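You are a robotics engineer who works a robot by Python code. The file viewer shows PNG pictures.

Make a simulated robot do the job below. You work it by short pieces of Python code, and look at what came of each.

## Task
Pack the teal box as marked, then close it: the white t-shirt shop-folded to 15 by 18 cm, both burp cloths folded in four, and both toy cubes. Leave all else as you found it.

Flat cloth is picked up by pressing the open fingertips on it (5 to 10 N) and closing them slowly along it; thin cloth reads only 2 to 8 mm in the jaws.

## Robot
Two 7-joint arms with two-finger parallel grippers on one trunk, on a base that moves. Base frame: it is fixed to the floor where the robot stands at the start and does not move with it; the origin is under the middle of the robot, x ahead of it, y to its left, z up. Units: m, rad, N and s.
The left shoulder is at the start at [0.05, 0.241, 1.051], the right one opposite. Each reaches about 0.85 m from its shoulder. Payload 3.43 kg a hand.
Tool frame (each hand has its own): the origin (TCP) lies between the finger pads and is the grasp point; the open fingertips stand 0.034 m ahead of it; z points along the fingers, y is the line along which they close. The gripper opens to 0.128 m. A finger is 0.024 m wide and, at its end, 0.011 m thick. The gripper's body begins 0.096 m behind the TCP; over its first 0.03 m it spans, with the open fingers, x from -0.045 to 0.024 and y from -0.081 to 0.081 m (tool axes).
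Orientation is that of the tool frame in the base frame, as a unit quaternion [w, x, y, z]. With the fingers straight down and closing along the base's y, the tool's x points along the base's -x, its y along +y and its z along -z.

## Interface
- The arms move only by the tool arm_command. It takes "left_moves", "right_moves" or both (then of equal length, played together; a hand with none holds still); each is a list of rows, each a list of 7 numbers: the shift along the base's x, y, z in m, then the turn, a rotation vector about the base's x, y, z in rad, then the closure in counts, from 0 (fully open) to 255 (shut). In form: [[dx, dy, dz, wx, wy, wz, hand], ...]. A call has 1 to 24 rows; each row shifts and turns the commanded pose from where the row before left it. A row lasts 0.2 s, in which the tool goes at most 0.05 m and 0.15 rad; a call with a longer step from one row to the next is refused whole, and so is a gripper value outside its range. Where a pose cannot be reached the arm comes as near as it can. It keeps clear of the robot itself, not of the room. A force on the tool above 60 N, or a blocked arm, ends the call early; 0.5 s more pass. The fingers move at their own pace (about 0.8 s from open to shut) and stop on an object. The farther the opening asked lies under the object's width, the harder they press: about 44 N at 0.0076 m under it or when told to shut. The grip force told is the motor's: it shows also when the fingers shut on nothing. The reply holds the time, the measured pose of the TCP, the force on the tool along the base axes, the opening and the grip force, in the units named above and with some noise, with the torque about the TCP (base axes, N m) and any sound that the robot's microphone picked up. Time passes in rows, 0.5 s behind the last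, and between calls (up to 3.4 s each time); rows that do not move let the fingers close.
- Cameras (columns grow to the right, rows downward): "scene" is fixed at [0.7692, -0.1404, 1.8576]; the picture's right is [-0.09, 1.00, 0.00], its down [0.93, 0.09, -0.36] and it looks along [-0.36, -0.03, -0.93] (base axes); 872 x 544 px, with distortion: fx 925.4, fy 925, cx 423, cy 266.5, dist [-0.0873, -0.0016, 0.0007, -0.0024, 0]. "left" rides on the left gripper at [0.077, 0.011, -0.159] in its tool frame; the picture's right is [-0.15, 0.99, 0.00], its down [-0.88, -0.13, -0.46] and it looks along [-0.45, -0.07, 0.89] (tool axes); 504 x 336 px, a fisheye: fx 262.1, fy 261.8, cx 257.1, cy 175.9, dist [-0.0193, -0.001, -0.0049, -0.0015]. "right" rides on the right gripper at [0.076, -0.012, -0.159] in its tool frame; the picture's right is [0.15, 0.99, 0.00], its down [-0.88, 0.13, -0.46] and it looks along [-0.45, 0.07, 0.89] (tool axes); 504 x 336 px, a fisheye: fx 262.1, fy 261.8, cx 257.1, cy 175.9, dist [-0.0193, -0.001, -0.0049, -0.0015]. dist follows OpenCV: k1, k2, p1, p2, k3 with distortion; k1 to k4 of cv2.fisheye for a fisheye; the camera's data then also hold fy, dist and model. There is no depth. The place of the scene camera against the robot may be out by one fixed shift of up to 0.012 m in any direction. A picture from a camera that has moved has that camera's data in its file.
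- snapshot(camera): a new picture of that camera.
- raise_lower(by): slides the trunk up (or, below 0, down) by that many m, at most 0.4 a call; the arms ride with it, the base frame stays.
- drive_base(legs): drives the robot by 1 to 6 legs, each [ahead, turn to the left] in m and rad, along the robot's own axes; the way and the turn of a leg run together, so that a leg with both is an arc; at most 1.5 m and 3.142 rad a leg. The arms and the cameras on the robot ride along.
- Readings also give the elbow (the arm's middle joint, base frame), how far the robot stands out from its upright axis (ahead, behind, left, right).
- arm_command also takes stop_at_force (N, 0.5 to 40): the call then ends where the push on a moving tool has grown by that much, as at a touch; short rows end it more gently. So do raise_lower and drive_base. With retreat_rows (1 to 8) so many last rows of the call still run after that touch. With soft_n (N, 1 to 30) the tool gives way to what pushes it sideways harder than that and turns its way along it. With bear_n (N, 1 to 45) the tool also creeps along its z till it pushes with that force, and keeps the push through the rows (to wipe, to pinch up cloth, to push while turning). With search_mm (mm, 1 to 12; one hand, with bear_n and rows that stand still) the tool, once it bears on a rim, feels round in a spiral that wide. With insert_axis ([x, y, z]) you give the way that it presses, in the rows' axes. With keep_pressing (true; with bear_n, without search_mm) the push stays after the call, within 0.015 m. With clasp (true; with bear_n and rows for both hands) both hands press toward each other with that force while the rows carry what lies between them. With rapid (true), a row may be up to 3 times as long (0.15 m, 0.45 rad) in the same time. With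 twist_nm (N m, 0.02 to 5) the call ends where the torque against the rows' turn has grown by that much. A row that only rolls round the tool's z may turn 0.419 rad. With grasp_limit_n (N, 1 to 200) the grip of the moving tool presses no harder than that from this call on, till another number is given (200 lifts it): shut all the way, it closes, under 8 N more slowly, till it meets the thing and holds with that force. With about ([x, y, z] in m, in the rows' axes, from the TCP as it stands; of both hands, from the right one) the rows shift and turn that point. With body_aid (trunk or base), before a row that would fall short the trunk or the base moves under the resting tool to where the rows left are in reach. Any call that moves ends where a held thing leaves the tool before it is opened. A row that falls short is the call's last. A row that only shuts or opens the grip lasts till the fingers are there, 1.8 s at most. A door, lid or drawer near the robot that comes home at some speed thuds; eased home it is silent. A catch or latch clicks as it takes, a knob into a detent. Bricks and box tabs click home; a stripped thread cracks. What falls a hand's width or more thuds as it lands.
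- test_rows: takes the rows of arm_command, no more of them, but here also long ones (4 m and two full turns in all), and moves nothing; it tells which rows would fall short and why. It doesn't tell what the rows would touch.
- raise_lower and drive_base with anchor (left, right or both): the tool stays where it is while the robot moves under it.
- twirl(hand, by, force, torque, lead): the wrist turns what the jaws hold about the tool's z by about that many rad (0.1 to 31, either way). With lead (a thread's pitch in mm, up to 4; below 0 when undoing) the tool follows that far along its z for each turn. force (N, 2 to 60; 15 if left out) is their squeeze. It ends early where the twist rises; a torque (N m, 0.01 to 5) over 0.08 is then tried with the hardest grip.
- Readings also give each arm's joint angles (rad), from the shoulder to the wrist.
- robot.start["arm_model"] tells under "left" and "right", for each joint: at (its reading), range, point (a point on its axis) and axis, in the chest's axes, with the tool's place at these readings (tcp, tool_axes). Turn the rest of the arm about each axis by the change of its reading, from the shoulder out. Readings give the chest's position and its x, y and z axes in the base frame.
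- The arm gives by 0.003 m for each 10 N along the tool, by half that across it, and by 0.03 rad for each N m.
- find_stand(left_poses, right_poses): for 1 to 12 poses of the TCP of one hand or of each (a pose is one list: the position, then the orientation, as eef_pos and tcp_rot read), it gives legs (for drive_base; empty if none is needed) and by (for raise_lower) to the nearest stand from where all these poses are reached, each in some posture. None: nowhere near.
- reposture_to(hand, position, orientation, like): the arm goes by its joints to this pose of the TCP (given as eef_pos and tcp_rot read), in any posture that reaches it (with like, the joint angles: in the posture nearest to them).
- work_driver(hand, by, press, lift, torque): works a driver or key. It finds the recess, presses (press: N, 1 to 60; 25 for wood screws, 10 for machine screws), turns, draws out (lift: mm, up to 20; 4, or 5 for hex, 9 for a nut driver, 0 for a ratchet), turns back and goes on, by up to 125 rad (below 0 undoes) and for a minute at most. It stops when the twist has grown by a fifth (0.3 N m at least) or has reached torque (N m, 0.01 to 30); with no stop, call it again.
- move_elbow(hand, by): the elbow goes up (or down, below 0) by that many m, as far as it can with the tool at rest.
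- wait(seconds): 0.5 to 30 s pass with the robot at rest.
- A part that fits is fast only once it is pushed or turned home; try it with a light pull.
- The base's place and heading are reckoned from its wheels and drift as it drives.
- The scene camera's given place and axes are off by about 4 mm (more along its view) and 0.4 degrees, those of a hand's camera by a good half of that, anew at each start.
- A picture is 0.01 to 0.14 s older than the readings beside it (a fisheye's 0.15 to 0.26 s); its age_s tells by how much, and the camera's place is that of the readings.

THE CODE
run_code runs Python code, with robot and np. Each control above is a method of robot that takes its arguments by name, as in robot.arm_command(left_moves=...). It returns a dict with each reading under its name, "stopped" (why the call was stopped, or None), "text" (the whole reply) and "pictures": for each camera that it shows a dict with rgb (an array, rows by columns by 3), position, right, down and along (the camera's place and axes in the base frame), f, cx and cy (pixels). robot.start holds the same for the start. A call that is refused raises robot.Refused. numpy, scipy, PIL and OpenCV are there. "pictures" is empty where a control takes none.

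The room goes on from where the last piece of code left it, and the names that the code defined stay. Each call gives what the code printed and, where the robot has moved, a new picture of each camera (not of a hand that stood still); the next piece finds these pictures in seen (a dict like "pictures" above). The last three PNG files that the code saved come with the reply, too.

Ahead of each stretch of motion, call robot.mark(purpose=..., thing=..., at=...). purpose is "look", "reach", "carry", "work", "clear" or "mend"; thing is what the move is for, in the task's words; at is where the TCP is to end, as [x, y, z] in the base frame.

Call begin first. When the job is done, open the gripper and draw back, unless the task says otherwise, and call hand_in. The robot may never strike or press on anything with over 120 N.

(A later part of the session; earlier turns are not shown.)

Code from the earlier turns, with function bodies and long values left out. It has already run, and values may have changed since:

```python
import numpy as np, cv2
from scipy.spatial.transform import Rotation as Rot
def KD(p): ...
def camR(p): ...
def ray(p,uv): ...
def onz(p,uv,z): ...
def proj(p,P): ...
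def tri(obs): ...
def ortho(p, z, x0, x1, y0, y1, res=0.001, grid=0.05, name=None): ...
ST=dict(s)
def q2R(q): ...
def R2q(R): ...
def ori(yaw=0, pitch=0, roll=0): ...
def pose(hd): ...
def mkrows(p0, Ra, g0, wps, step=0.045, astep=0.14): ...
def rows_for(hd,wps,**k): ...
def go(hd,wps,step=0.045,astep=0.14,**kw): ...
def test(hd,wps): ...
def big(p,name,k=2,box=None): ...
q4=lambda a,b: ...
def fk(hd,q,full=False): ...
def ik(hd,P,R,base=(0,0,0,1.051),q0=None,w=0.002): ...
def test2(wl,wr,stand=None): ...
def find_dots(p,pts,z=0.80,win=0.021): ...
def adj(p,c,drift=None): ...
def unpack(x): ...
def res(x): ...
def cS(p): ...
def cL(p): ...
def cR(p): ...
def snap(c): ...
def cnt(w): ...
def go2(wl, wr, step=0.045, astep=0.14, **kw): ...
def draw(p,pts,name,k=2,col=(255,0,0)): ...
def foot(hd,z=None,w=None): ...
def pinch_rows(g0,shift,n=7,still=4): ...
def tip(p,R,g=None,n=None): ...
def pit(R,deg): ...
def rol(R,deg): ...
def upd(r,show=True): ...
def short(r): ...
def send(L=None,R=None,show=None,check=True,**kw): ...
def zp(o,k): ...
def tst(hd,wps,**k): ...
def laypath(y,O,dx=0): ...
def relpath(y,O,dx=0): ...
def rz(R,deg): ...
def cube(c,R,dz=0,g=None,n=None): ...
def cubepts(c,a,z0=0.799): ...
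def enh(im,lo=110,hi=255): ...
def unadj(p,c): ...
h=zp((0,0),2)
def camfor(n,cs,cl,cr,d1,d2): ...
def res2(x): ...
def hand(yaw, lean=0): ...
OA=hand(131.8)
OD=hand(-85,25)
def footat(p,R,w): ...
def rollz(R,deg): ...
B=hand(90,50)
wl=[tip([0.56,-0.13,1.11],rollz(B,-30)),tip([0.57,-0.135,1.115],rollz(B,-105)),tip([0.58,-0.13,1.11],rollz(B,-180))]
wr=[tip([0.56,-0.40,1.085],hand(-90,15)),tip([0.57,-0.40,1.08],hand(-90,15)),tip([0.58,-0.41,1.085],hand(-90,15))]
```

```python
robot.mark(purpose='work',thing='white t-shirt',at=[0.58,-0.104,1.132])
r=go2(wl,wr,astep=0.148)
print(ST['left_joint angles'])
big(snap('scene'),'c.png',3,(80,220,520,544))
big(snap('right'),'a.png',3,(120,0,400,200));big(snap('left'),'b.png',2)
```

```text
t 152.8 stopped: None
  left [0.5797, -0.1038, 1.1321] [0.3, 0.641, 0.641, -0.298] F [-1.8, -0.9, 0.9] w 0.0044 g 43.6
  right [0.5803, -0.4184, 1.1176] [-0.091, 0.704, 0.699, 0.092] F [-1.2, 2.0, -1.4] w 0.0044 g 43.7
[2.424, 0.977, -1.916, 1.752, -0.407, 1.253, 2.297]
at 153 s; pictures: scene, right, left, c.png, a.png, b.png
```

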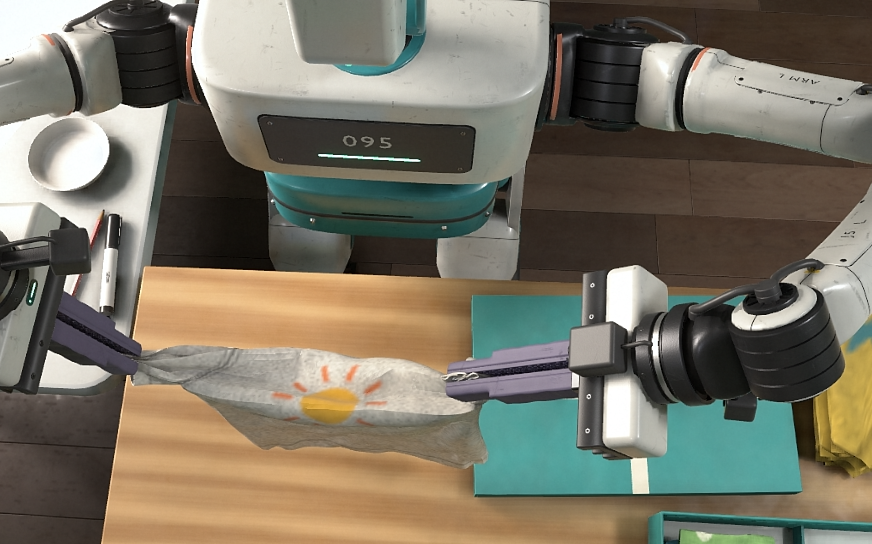

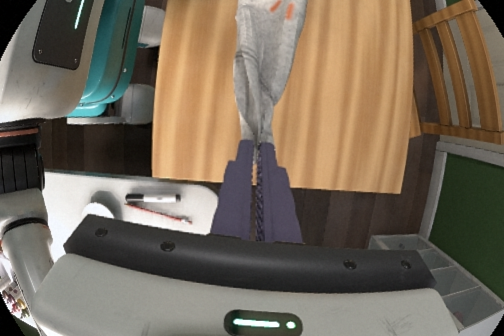

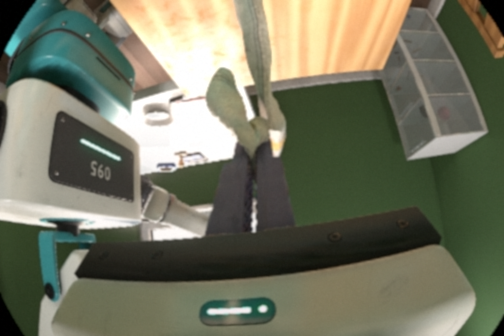

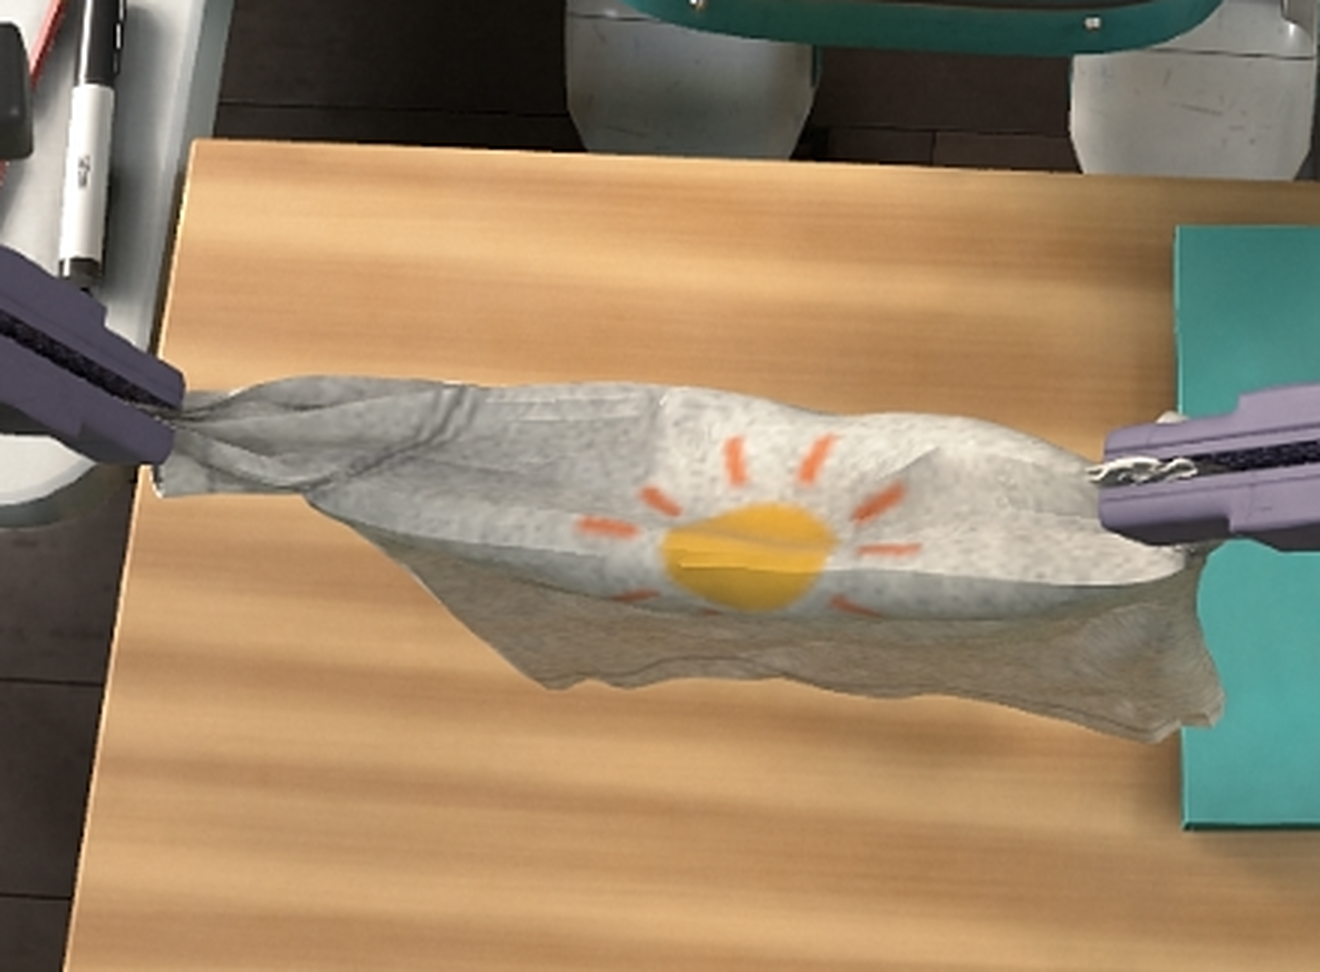

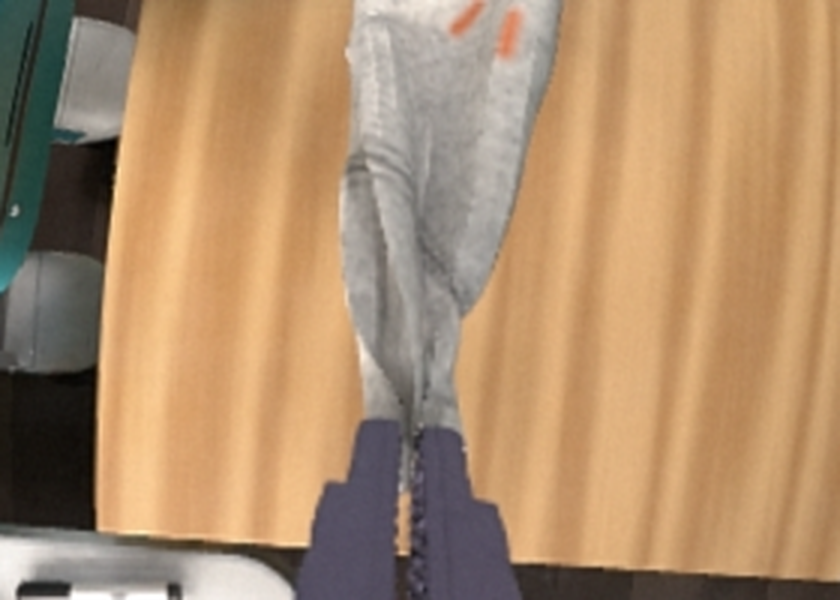

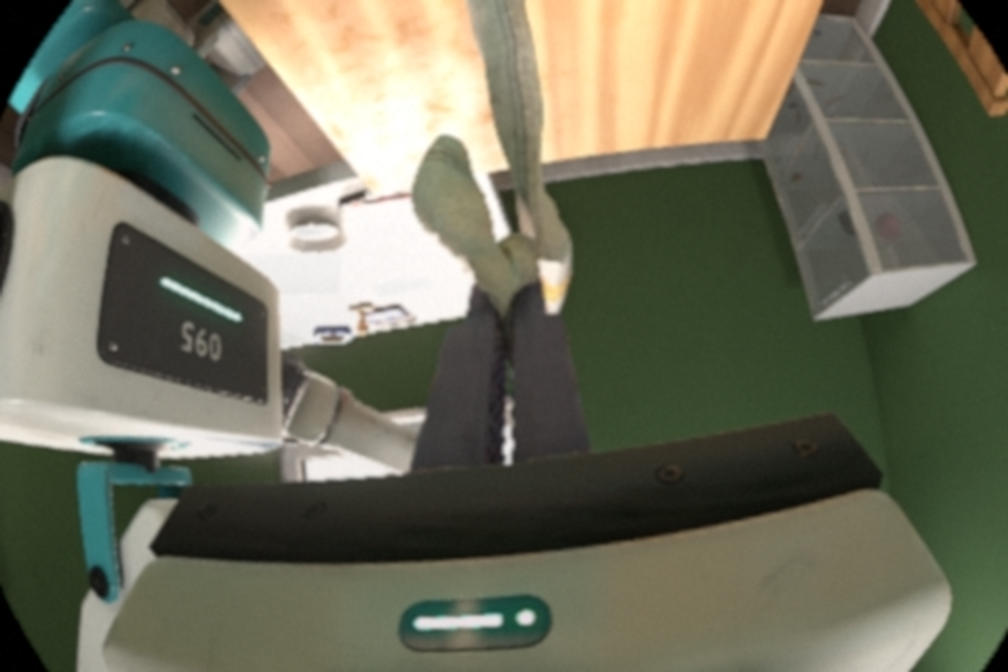

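```python
Sa=snap('scene');La=snap('left');Ra=snap('right')
u=zp((80,220),3)
def onx(p,uv,x):
    d=ray(p,uv); o=np.array(p['position']); t=(x-o[0])/d[:,0]; return o+d*t[:,None]
def ony(p,uv,y):
    d=ray(p,uv); o=np.array(p['position']); t=(y-o[1])/d[:,1]; return o+d*t[:,None]
for xx in (0.585,0.595,0.605): print(xx,onx(Sa,[u(550,688),u(1155,740),u(1220,715)],xx))
for yy in (-0.14,-0.17,-0.2): print(yy,ony(La,[h(440,138),h(415,185),h(497,0),h(570,260)],yy))
print(tri([(Sa,u(1170,412)),(La,h(425,160))]))
print('sun',tri([(Sa,u(745,555)),(La,h(553,295))]))
for hd in('left','right'):
    p,R=pose(hd); print(p+R.apply([0,0,0.034]))
```

```text
0.585 [[ 0.585  -0.3511  0.7212]
 [ 0.585  -0.1063  0.7408]
 [ 0.585  -0.085   0.8107]]
0.595 [[ 0.595  -0.3393  0.7831]
 [ 0.595  -0.108   0.8016]
 [ 0.595  -0.0879  0.8676]]
0.605 [[ 0.605  -0.3275  0.8449]
 [ 0.605  -0.1097  0.8623]
 [ 0.605  -0.0908  0.9245]]
-0.14 [[ 0.5549 -0.14    1.0142]
 [ 0.5411 -0.14    1.0403]
 [ 0.5943 -0.14    0.9074]
 [ 0.6084 -0.14    1.0918]]
-0.17 [[ 0.5493 -0.17    0.9909]
 [ 0.5336 -0.17    1.0206]
 [ 0.5943 -0.17    0.869 ]
 [ 0.6103 -0.17    1.0794]]
-0.2 [[ 0.5436 -0.2     0.9675]
 [ 0.526  -0.2     1.0009]
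 [ 0.5942 -0.2     0.8305]
 [ 0.6123 -0.2     1.067 ]]
(array([ 0.5447, -0.1187,  1.0436]), [0.0071, 0.0071])
sun (array([ 0.6   , -0.2349,  1.0745]), [0.0006, 0.0006])
[ 0.5798 -0.1299  1.1103]
[ 0.5804 -0.4097  1.0847]
at 153 s; pictures: none, as the robot has not moved
```

```python
HL=hand(270,-35); HR=hand(-90,15)
yl,yr=-0.155,-0.443
robot.mark(purpose='work',thing='white t-shirt',at=[0.57,yl,0.93])
wl=[tip([0.77,yl,1.075],pit(HL,14)),tip([0.74,yl,1.025],pit(HL,10)),tip([0.62,yl,0.915],pit(HL,3)),tip([0.565,yl,0.905],HL)]
wr=[tip([0.77,yr,1.07],pit(HR,14)),tip([0.74,yr,1.02],pit(HR,10)),tip([0.62,yr,0.91],pit(HR,3)),tip([0.565,yr,0.90],HR)]
r=go2(wl,wr,step=0.025)
big(snap('scene'),'c.png',3,(80,280,520,544))
big(snap('right'),'a.png',2);big(snap('left'),'b.png',2)
```

```text
t 157.8 stopped: None
  left [0.5637, -0.1365, 0.9318] [0.21, 0.676, 0.674, -0.213] F [0.3, 0.1, 1.4] w 0.0044 g 44.2
  right [0.5641, -0.4516, 0.9331] [-0.094, 0.7, 0.701, 0.095] F [1.9, 0.6, 0.3] w 0.0044 g 43.8
at 158 s; pictures: scene, right, left, c.png, a.png, b.png
```

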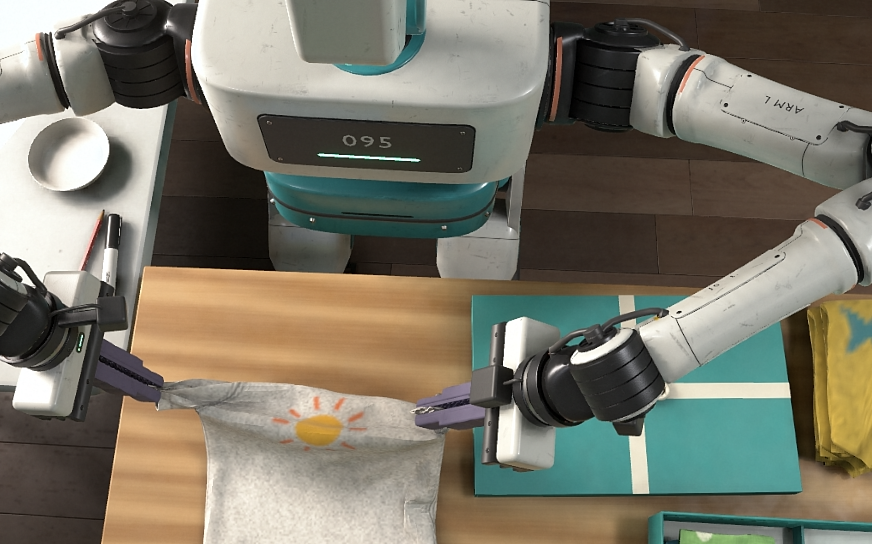

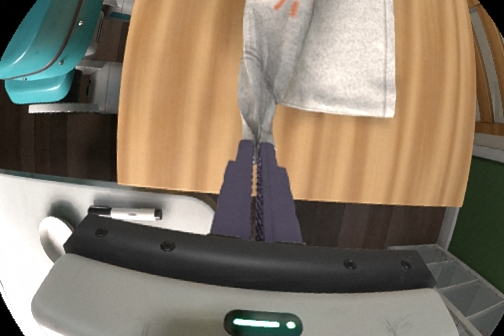

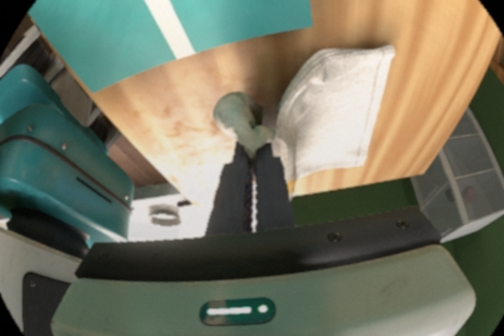

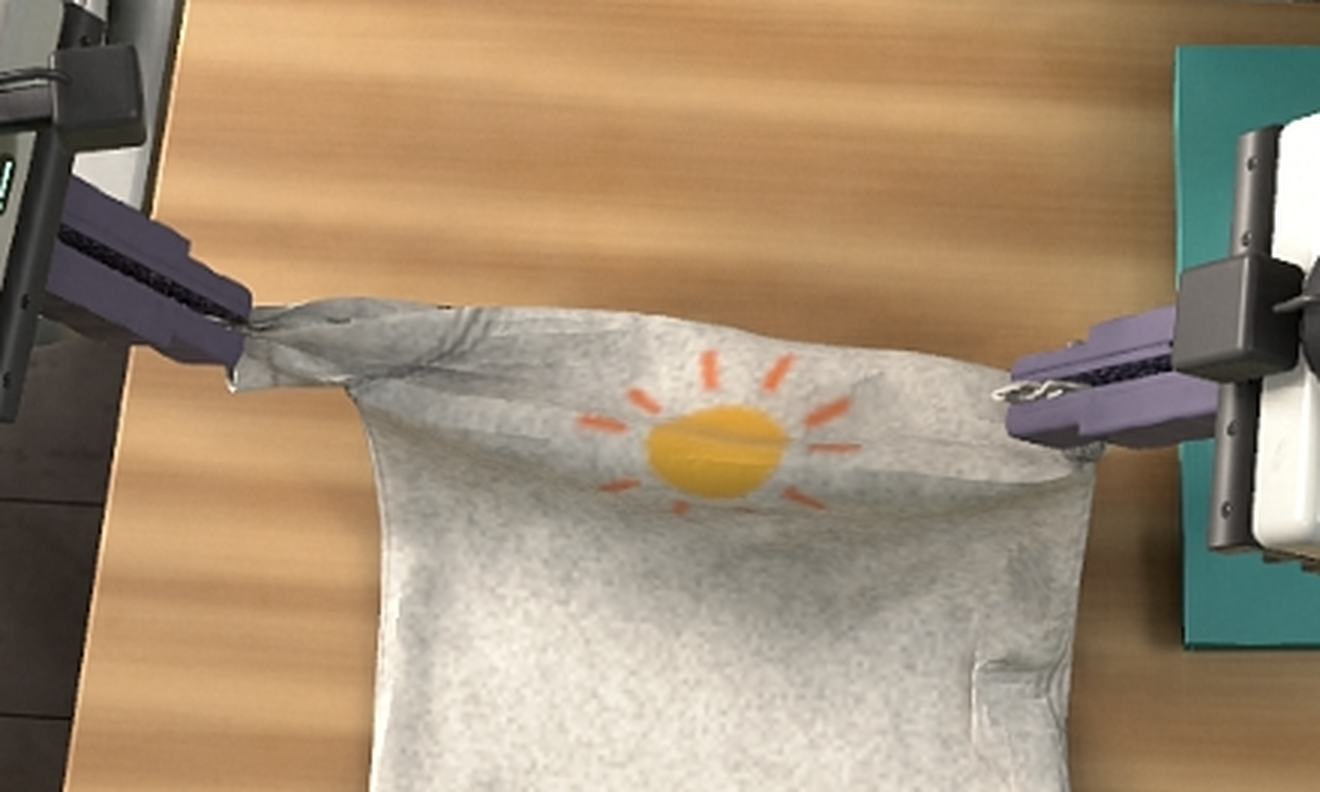

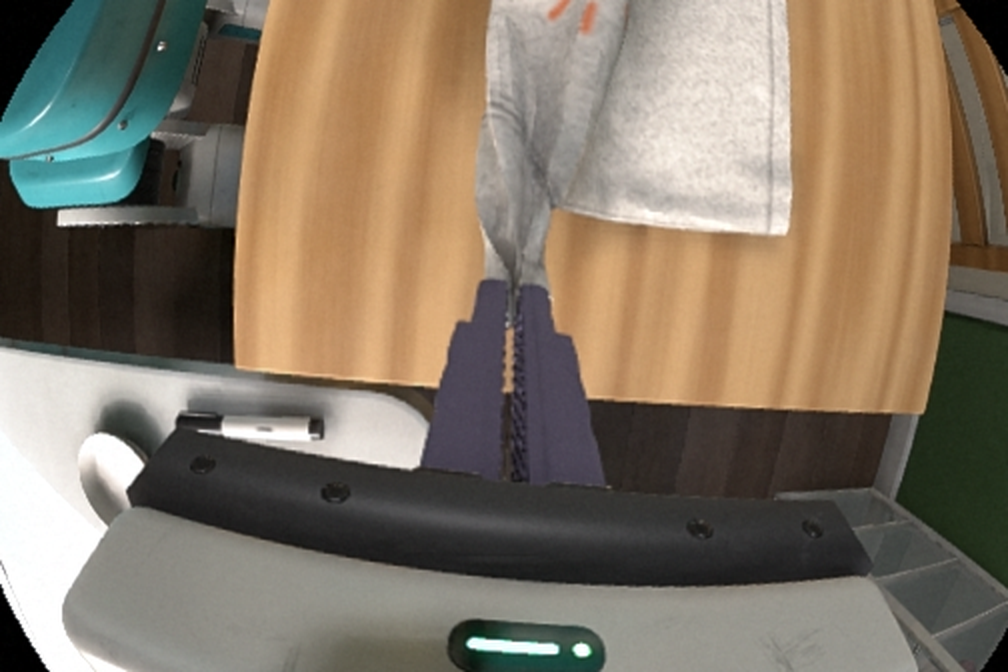

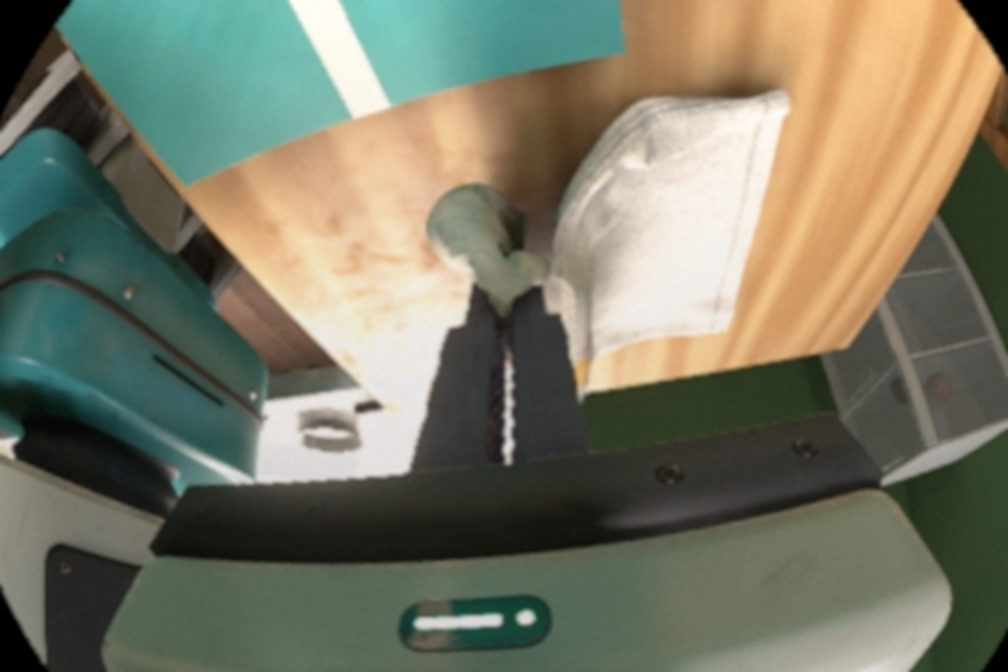

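```python
robot.mark(purpose='work',thing='white t-shirt',at=[0.625,-0.105,0.86])
r=go2([tip([0.56,-0.128,0.895],HL),tip([0.59,-0.124,0.868],HL)],[tip([0.56,-0.463,0.892],HR),tip([0.59,-0.464,0.865],HR)],step=0.015)
big(snap('scene'),'c.png',3,(80,280,520,544))
big(snap('right'),'a.png',2);big(snap('left'),'b.png',2)
```

```text
t 159.5 stopped: None
  left [0.59, -0.1056, 0.8958] [0.217, 0.672, 0.674, -0.217] F [-4.1, -4.0, 1.8] w 0.0044 g 43.7
  right [0.5895, -0.4726, 0.8975] [-0.093, 0.7, 0.702, 0.094] F [0.8, 6.3, 1.8] w 0.0044 g 43.5
at 160 s; pictures: scene, right, left, c.png, a.png, b.png
```

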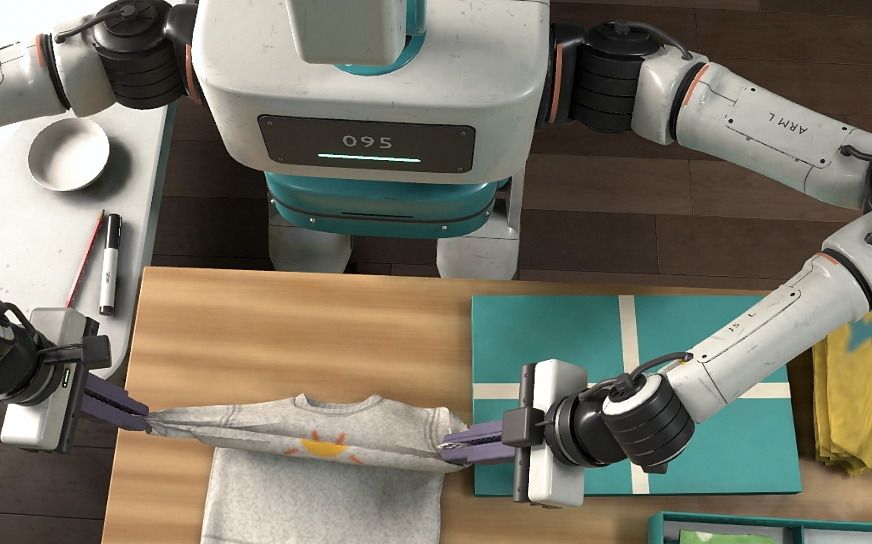

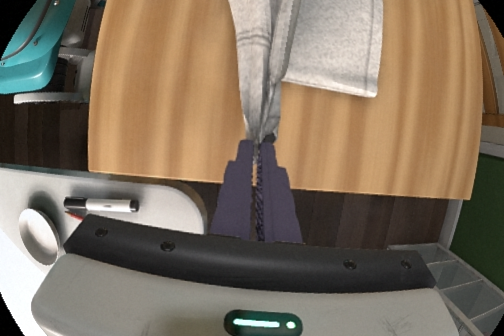

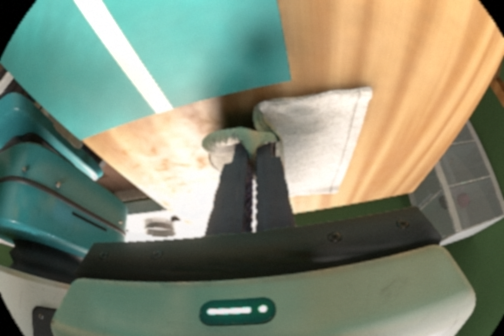

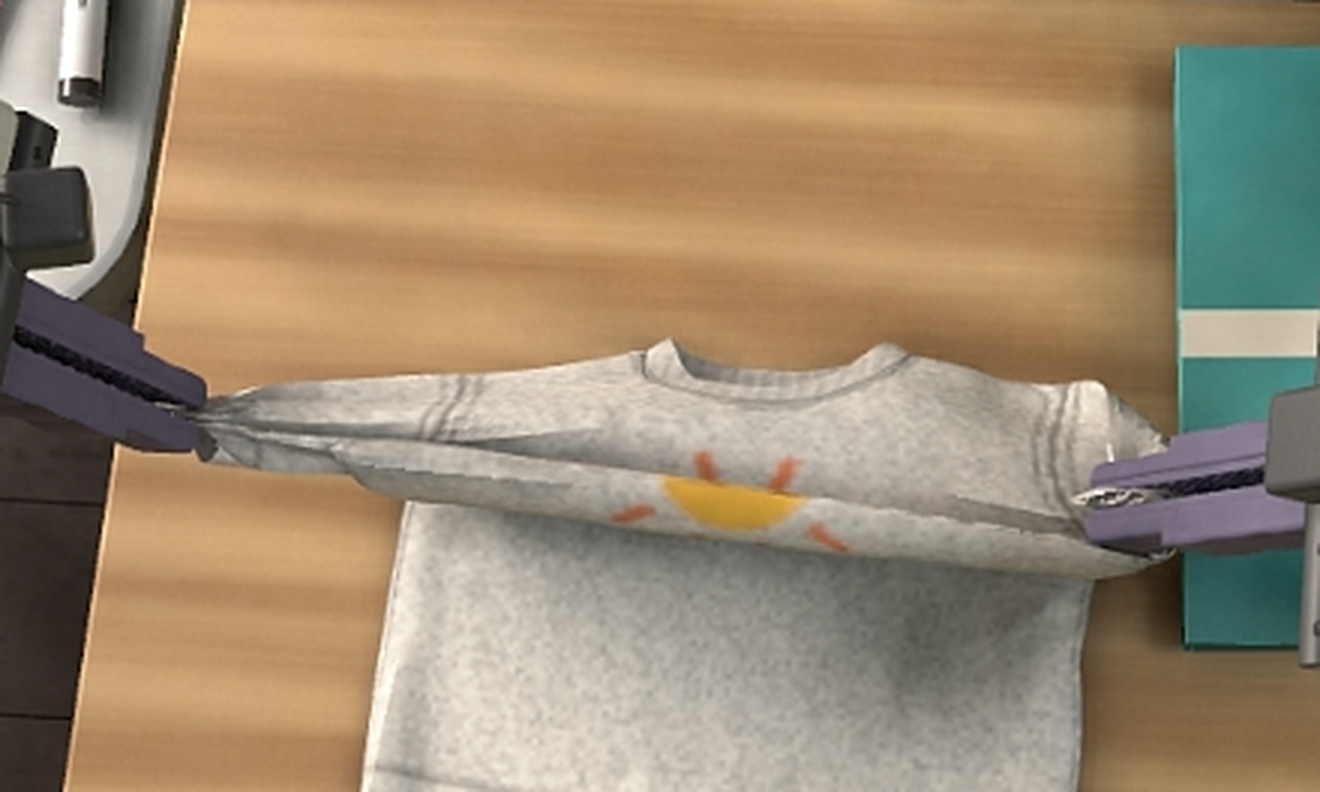

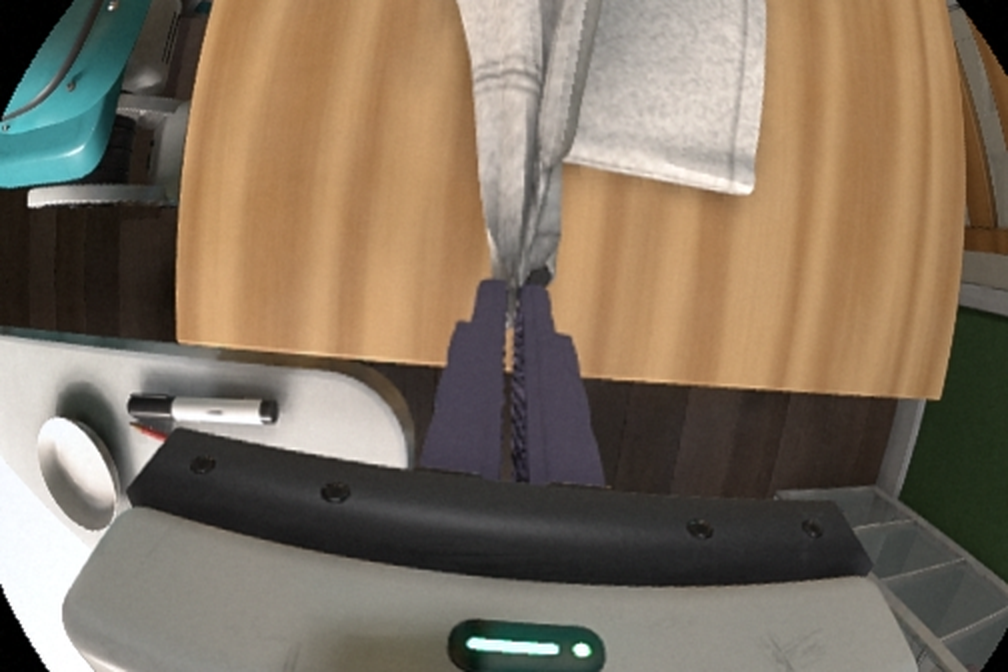

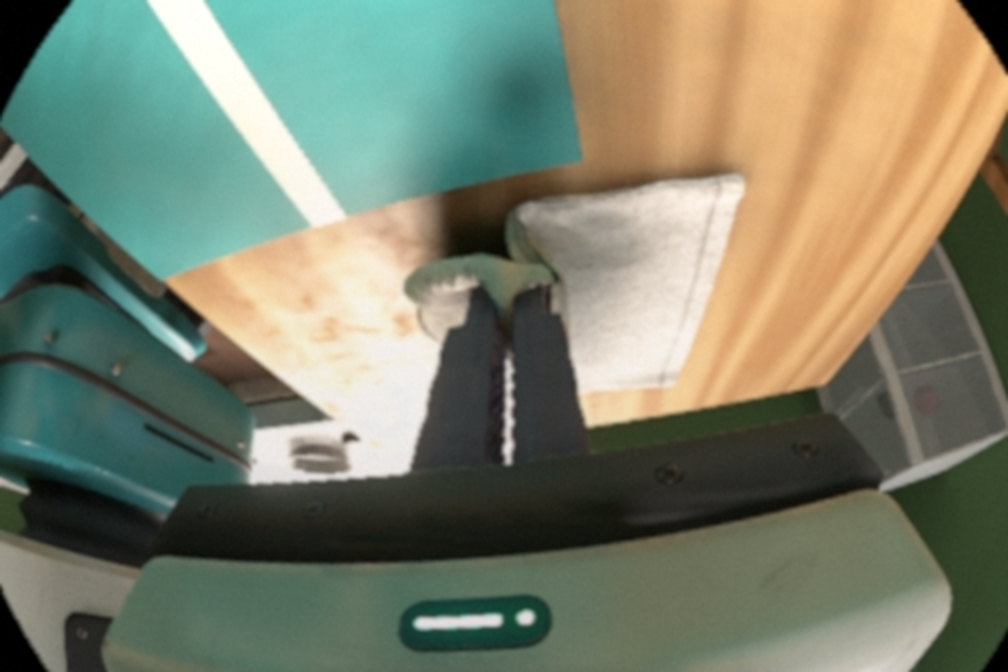

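```python
r=go2([tip([0.597,-0.127,0.83],HL)],[tip([0.597,-0.46,0.818],HR)],step=0.015)
robot.mark(purpose='clear',thing='white t-shirt',at=[0.59,-0.05,0.93])
g=cnt(0.07)
r=go2([tip([0.597,-0.127,0.83],HL,cnt(0.035),2),(None,None,None,1),tip([0.597,-0.095,0.845],hand(270,-30),cnt(0.05),2),tip([0.58,-0.07,0.90],hand(270,-15),g,2)],
      [tip([0.597,-0.46,0.818],HR,cnt(0.035),2),(None,None,None,1),tip([0.597,-0.485,0.835],HR,cnt(0.05),2),tip([0.58,-0.50,0.90],hand(-90,10),g,2)],step=0.03)
Sa=snap('scene'); ortho(Sa,0.808,0.40,0.73,-0.53,-0.03,0.0004,name='c.png',grid=0.02)
```

```text
t 161.2 stopped: None
  left [0.5973, -0.1074, 0.8582] [0.21, 0.676, 0.674, -0.212] F [-1.3, -3.8, 3.0] w 0.0044 g 44.2
  right [0.5974, -0.4689, 0.8506] [-0.094, 0.7, 0.702, 0.09] F [1.1, 4.4, 1.1] w 0.0044 g 43.7
t 163.3 stopped: None
  left [0.5803, -0.0596, 0.9328] [0.092, 0.7, 0.703, -0.09] F [0.0, -1.2, -0.7] w 0.0693 g 0.1
  right [0.5803, -0.5065, 0.934] [-0.056, 0.705, 0.704, 0.062] F [1.0, -0.6, -0.5] w 0.0693 g 0.0
at 163 s; pictures: scene, right, left, c.png
```

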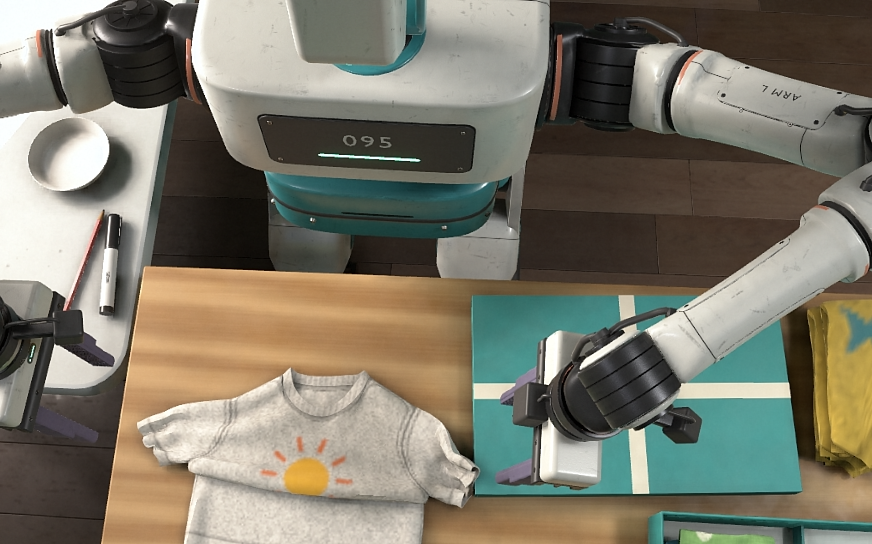

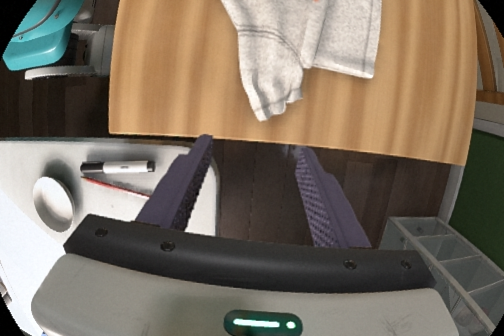

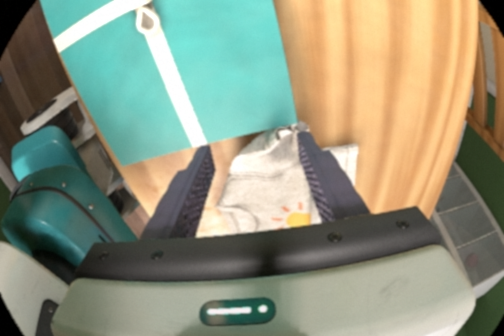

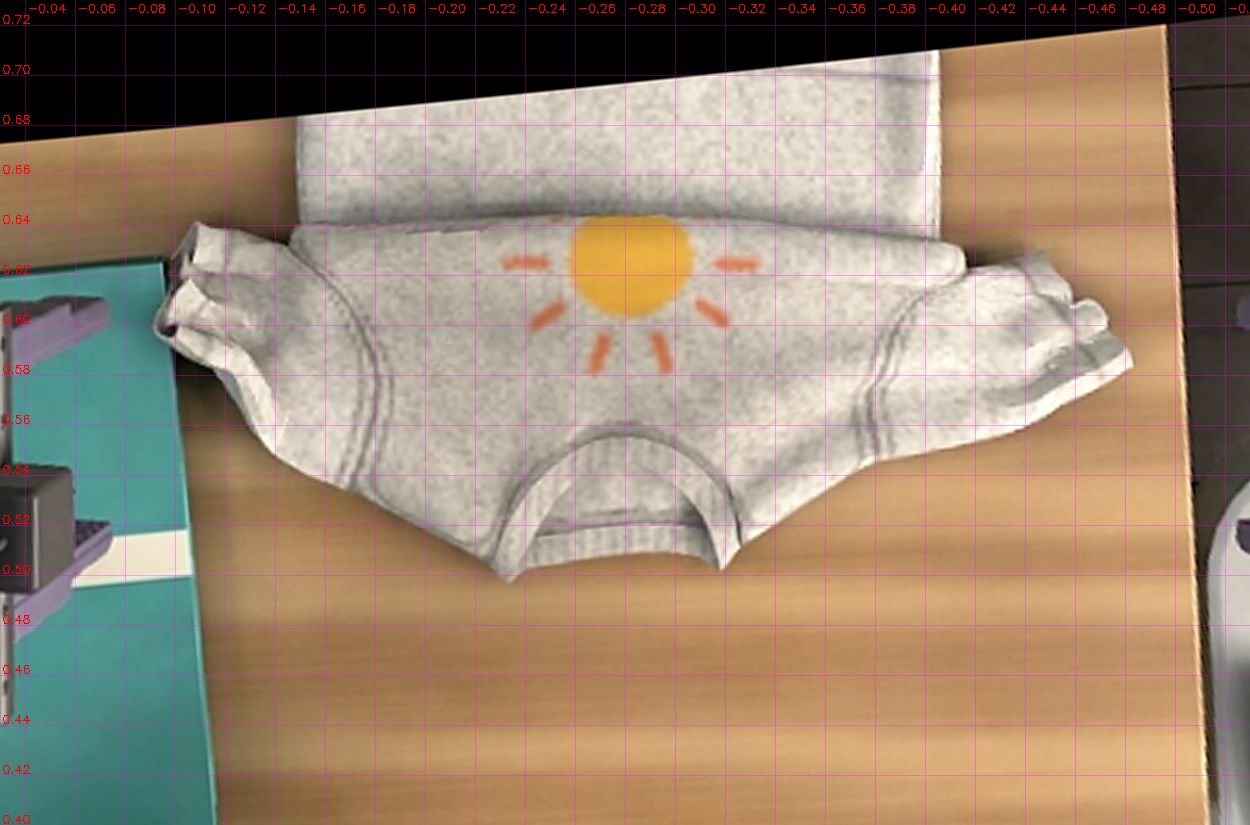

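```python
Ra=snap('right');La=snap('left'); S4=Sa
print('hem R',onz(Ra,[(373,77),(382,0)],0.803),'hem L',onz(La,[(358,145)],0.803))
yc=-0.278
OLn=hand(180,18); ORf=hand(-180,0)
print(OLn.apply([0,0,1]))
wl=[tip([0.56,-0.2,0.88],hand(215,8),0),tip([0.565,yc,0.84],OLn,0),tip([0.565,yc,0.805],OLn),tip([0.53,yc,0.805],OLn)]
wr=[tip([0.68,-0.39,0.88],hand(-145,3),0),tip([0.695,yc,0.84],ORf,0),tip([0.695,yc,0.803],ORf),tip([0.78,yc,0.803],ORf)]
go2(wl,wr,dry=True)
```

```text
hem R [[ 0.7166 -0.4019  0.803 ]
 [ 0.7188 -0.2897  0.803 ]] hem L [[ 0.7127 -0.1502  0.803 ]]
[ 0.309  -0.     -0.9511]
16 every row is in reach
at 163 s; pictures: scene
```

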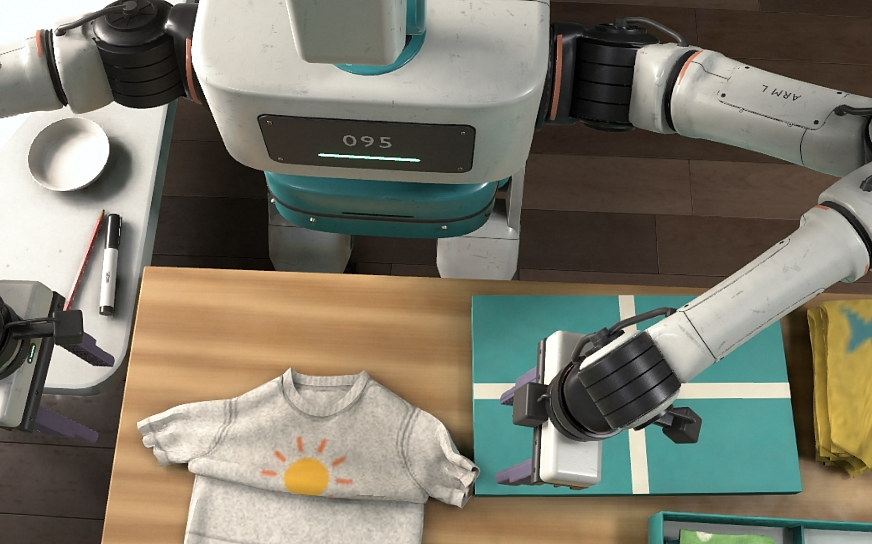

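```python
robot.mark(purpose='reach',thing='white t-shirt',at=[0.548,yc,0.84])
wl=[tip([0.56,-0.2,0.88],hand(215,8),0),tip([0.558,yc,0.845],OLn,0),tip([0.558,yc,0.811],OLn,None,2)]
wr=[tip([0.68,-0.39,0.88],hand(-145,3),0),tip([0.696,yc,0.84],ORf,0),tip([0.696,yc,0.806],ORf,None,2)]
r=go2(wl,wr)
robot.mark(purpose='work',thing='white t-shirt',at=[0.752,yc,0.836])
n=8
r=send(L=[[0]*7]*3+[[-0.035/n,0,0,0,0,0,0]]*n,R=[[0]*7]*3+[[0.055/n,0,0,0,0,0,0]]*n,bear_n=4)
Sa=snap('scene');Ra=snap('right');La=snap('left')
ortho(Sa,0.806,0.40,0.73,-0.53,-0.03,0.0005,name='c.png',grid=0.02)
big(Ra,'a.png',2);big(La,'b.png',2)
```

```text
t 166.8 stopped: None
  left [0.5475, -0.2788, 0.8427] [0.0, 0.987, -0.002, 0.158] F [-1.0, 0.4, 0.9] w 0.1281 g 0.1
  right [0.6964, -0.2779, 0.8402] [-0.003, 1.0, -0.001, 0.0] F [1.2, 0.3, 1.8] w 0.1277 g 0.0
t 169.4 stopped: None
  left [0.5167, -0.279, 0.838] [0.001, 0.987, -0.001, 0.162] F [3.0, -1.0, 9.8] w 0.1281 g 0.1
  right [0.7507, -0.2775, 0.8368] [-0.001, 1.0, -0.001, -0.001] F [-2.2, 0.4, 4.4] w 0.1277 g 0.0
at 169 s; pictures: scene, right, left, c.png, a.png, b.png
```

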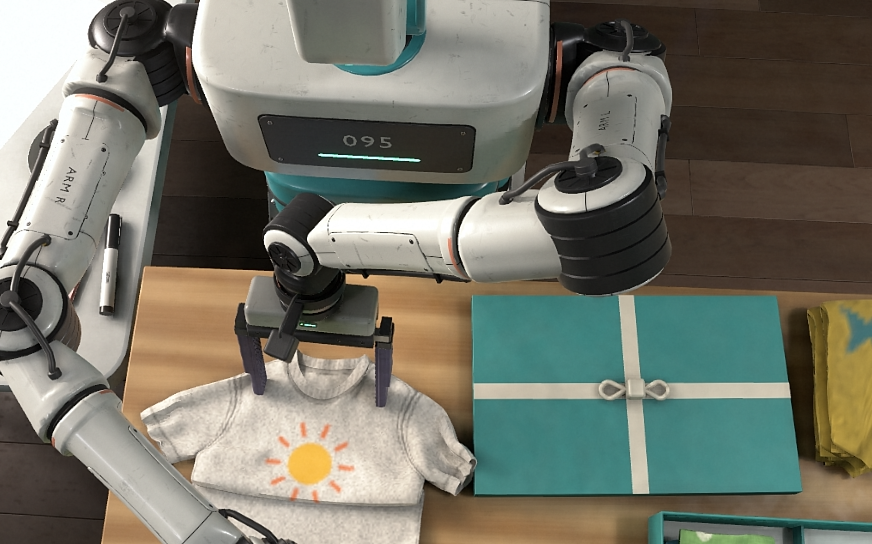

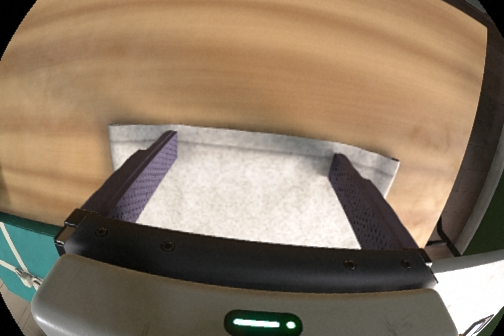

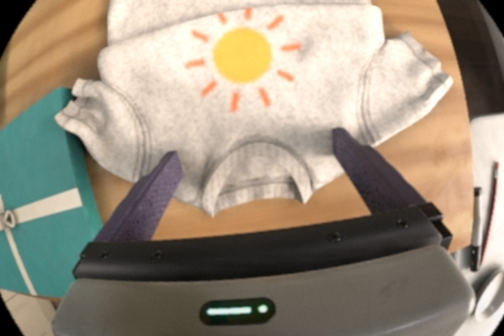

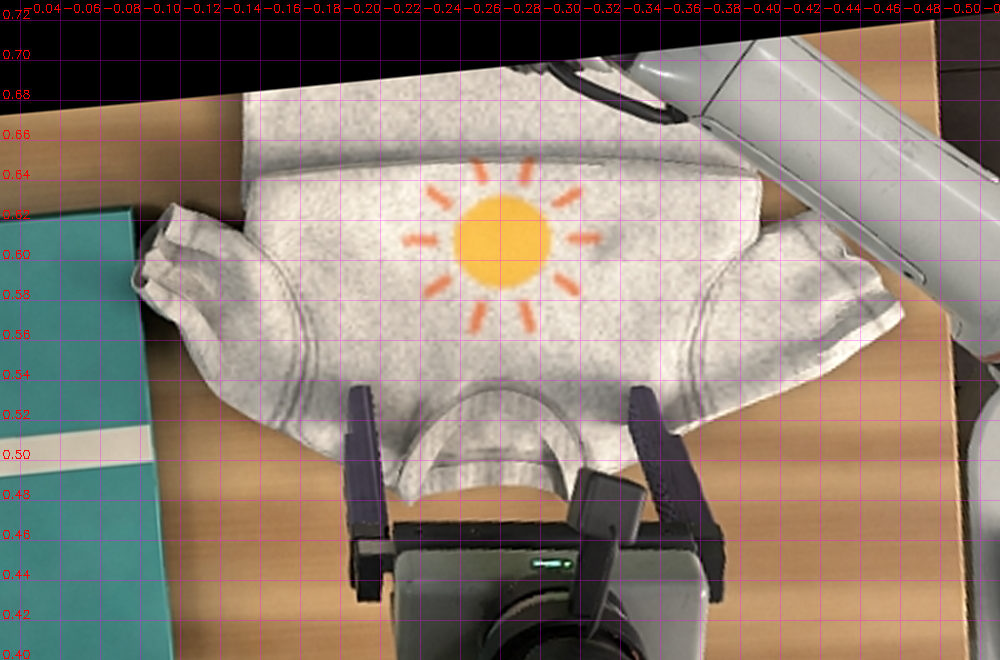

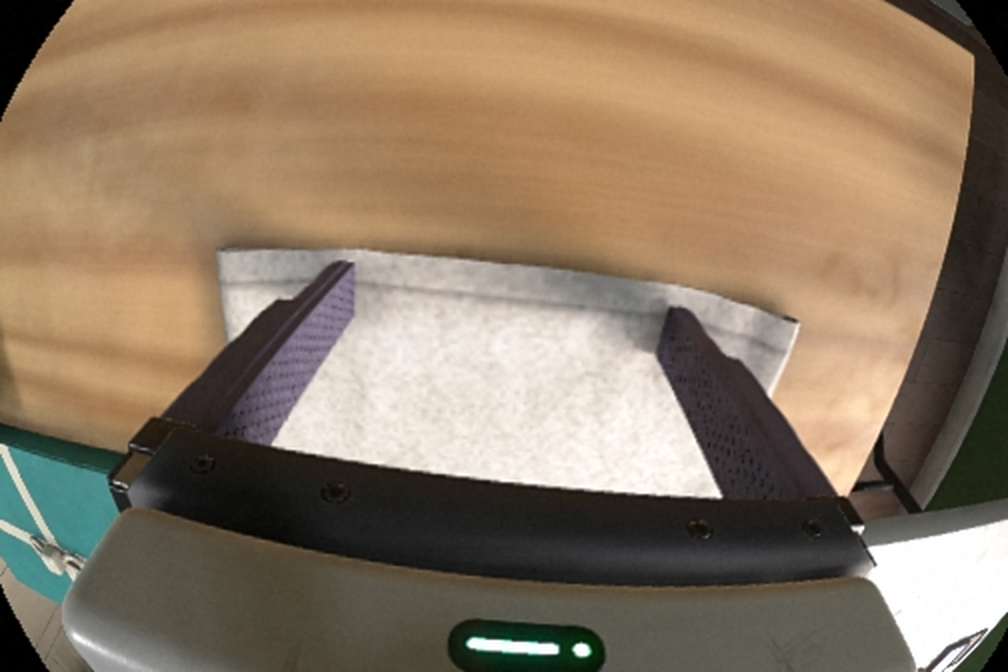

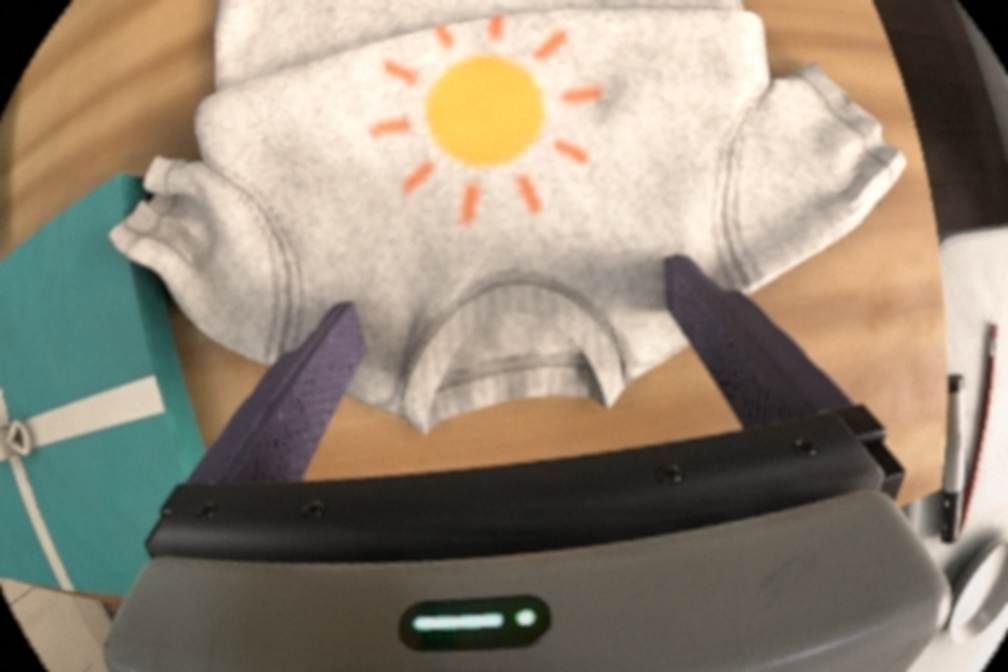

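```python
n=7
robot.mark(purpose='work',thing='white t-shirt',at=[0.772,yc,0.836])
r=send(L=[[-0.033/n,0,0,0,0,0,0]]*n,R=[[0.022/n,0,0,0,0,0,0]]*n,bear_n=4)
Sa=snap('scene');Ra=snap('right');La=snap('left')
ortho(Sa,0.806,0.40,0.73,-0.53,-0.03,0.0005,name='c.png',grid=0.02)
big(Ra,'a.png',2);big(La,'b.png',2)
```

```text
t 171.3 stopped: None
  left [0.484, -0.2795, 0.838] [0.001, 0.987, -0.001, 0.162] F [2.1, -0.2, 8.8] w 0.1281 g 0.1
  right [0.7722, -0.2773, 0.8368] [-0.001, 1.0, -0.001, 0.0] F [-2.3, -0.8, 3.4] w 0.1277 g 0.0
at 171 s; pictures: scene, right, left, c.png, a.png, b.png
```

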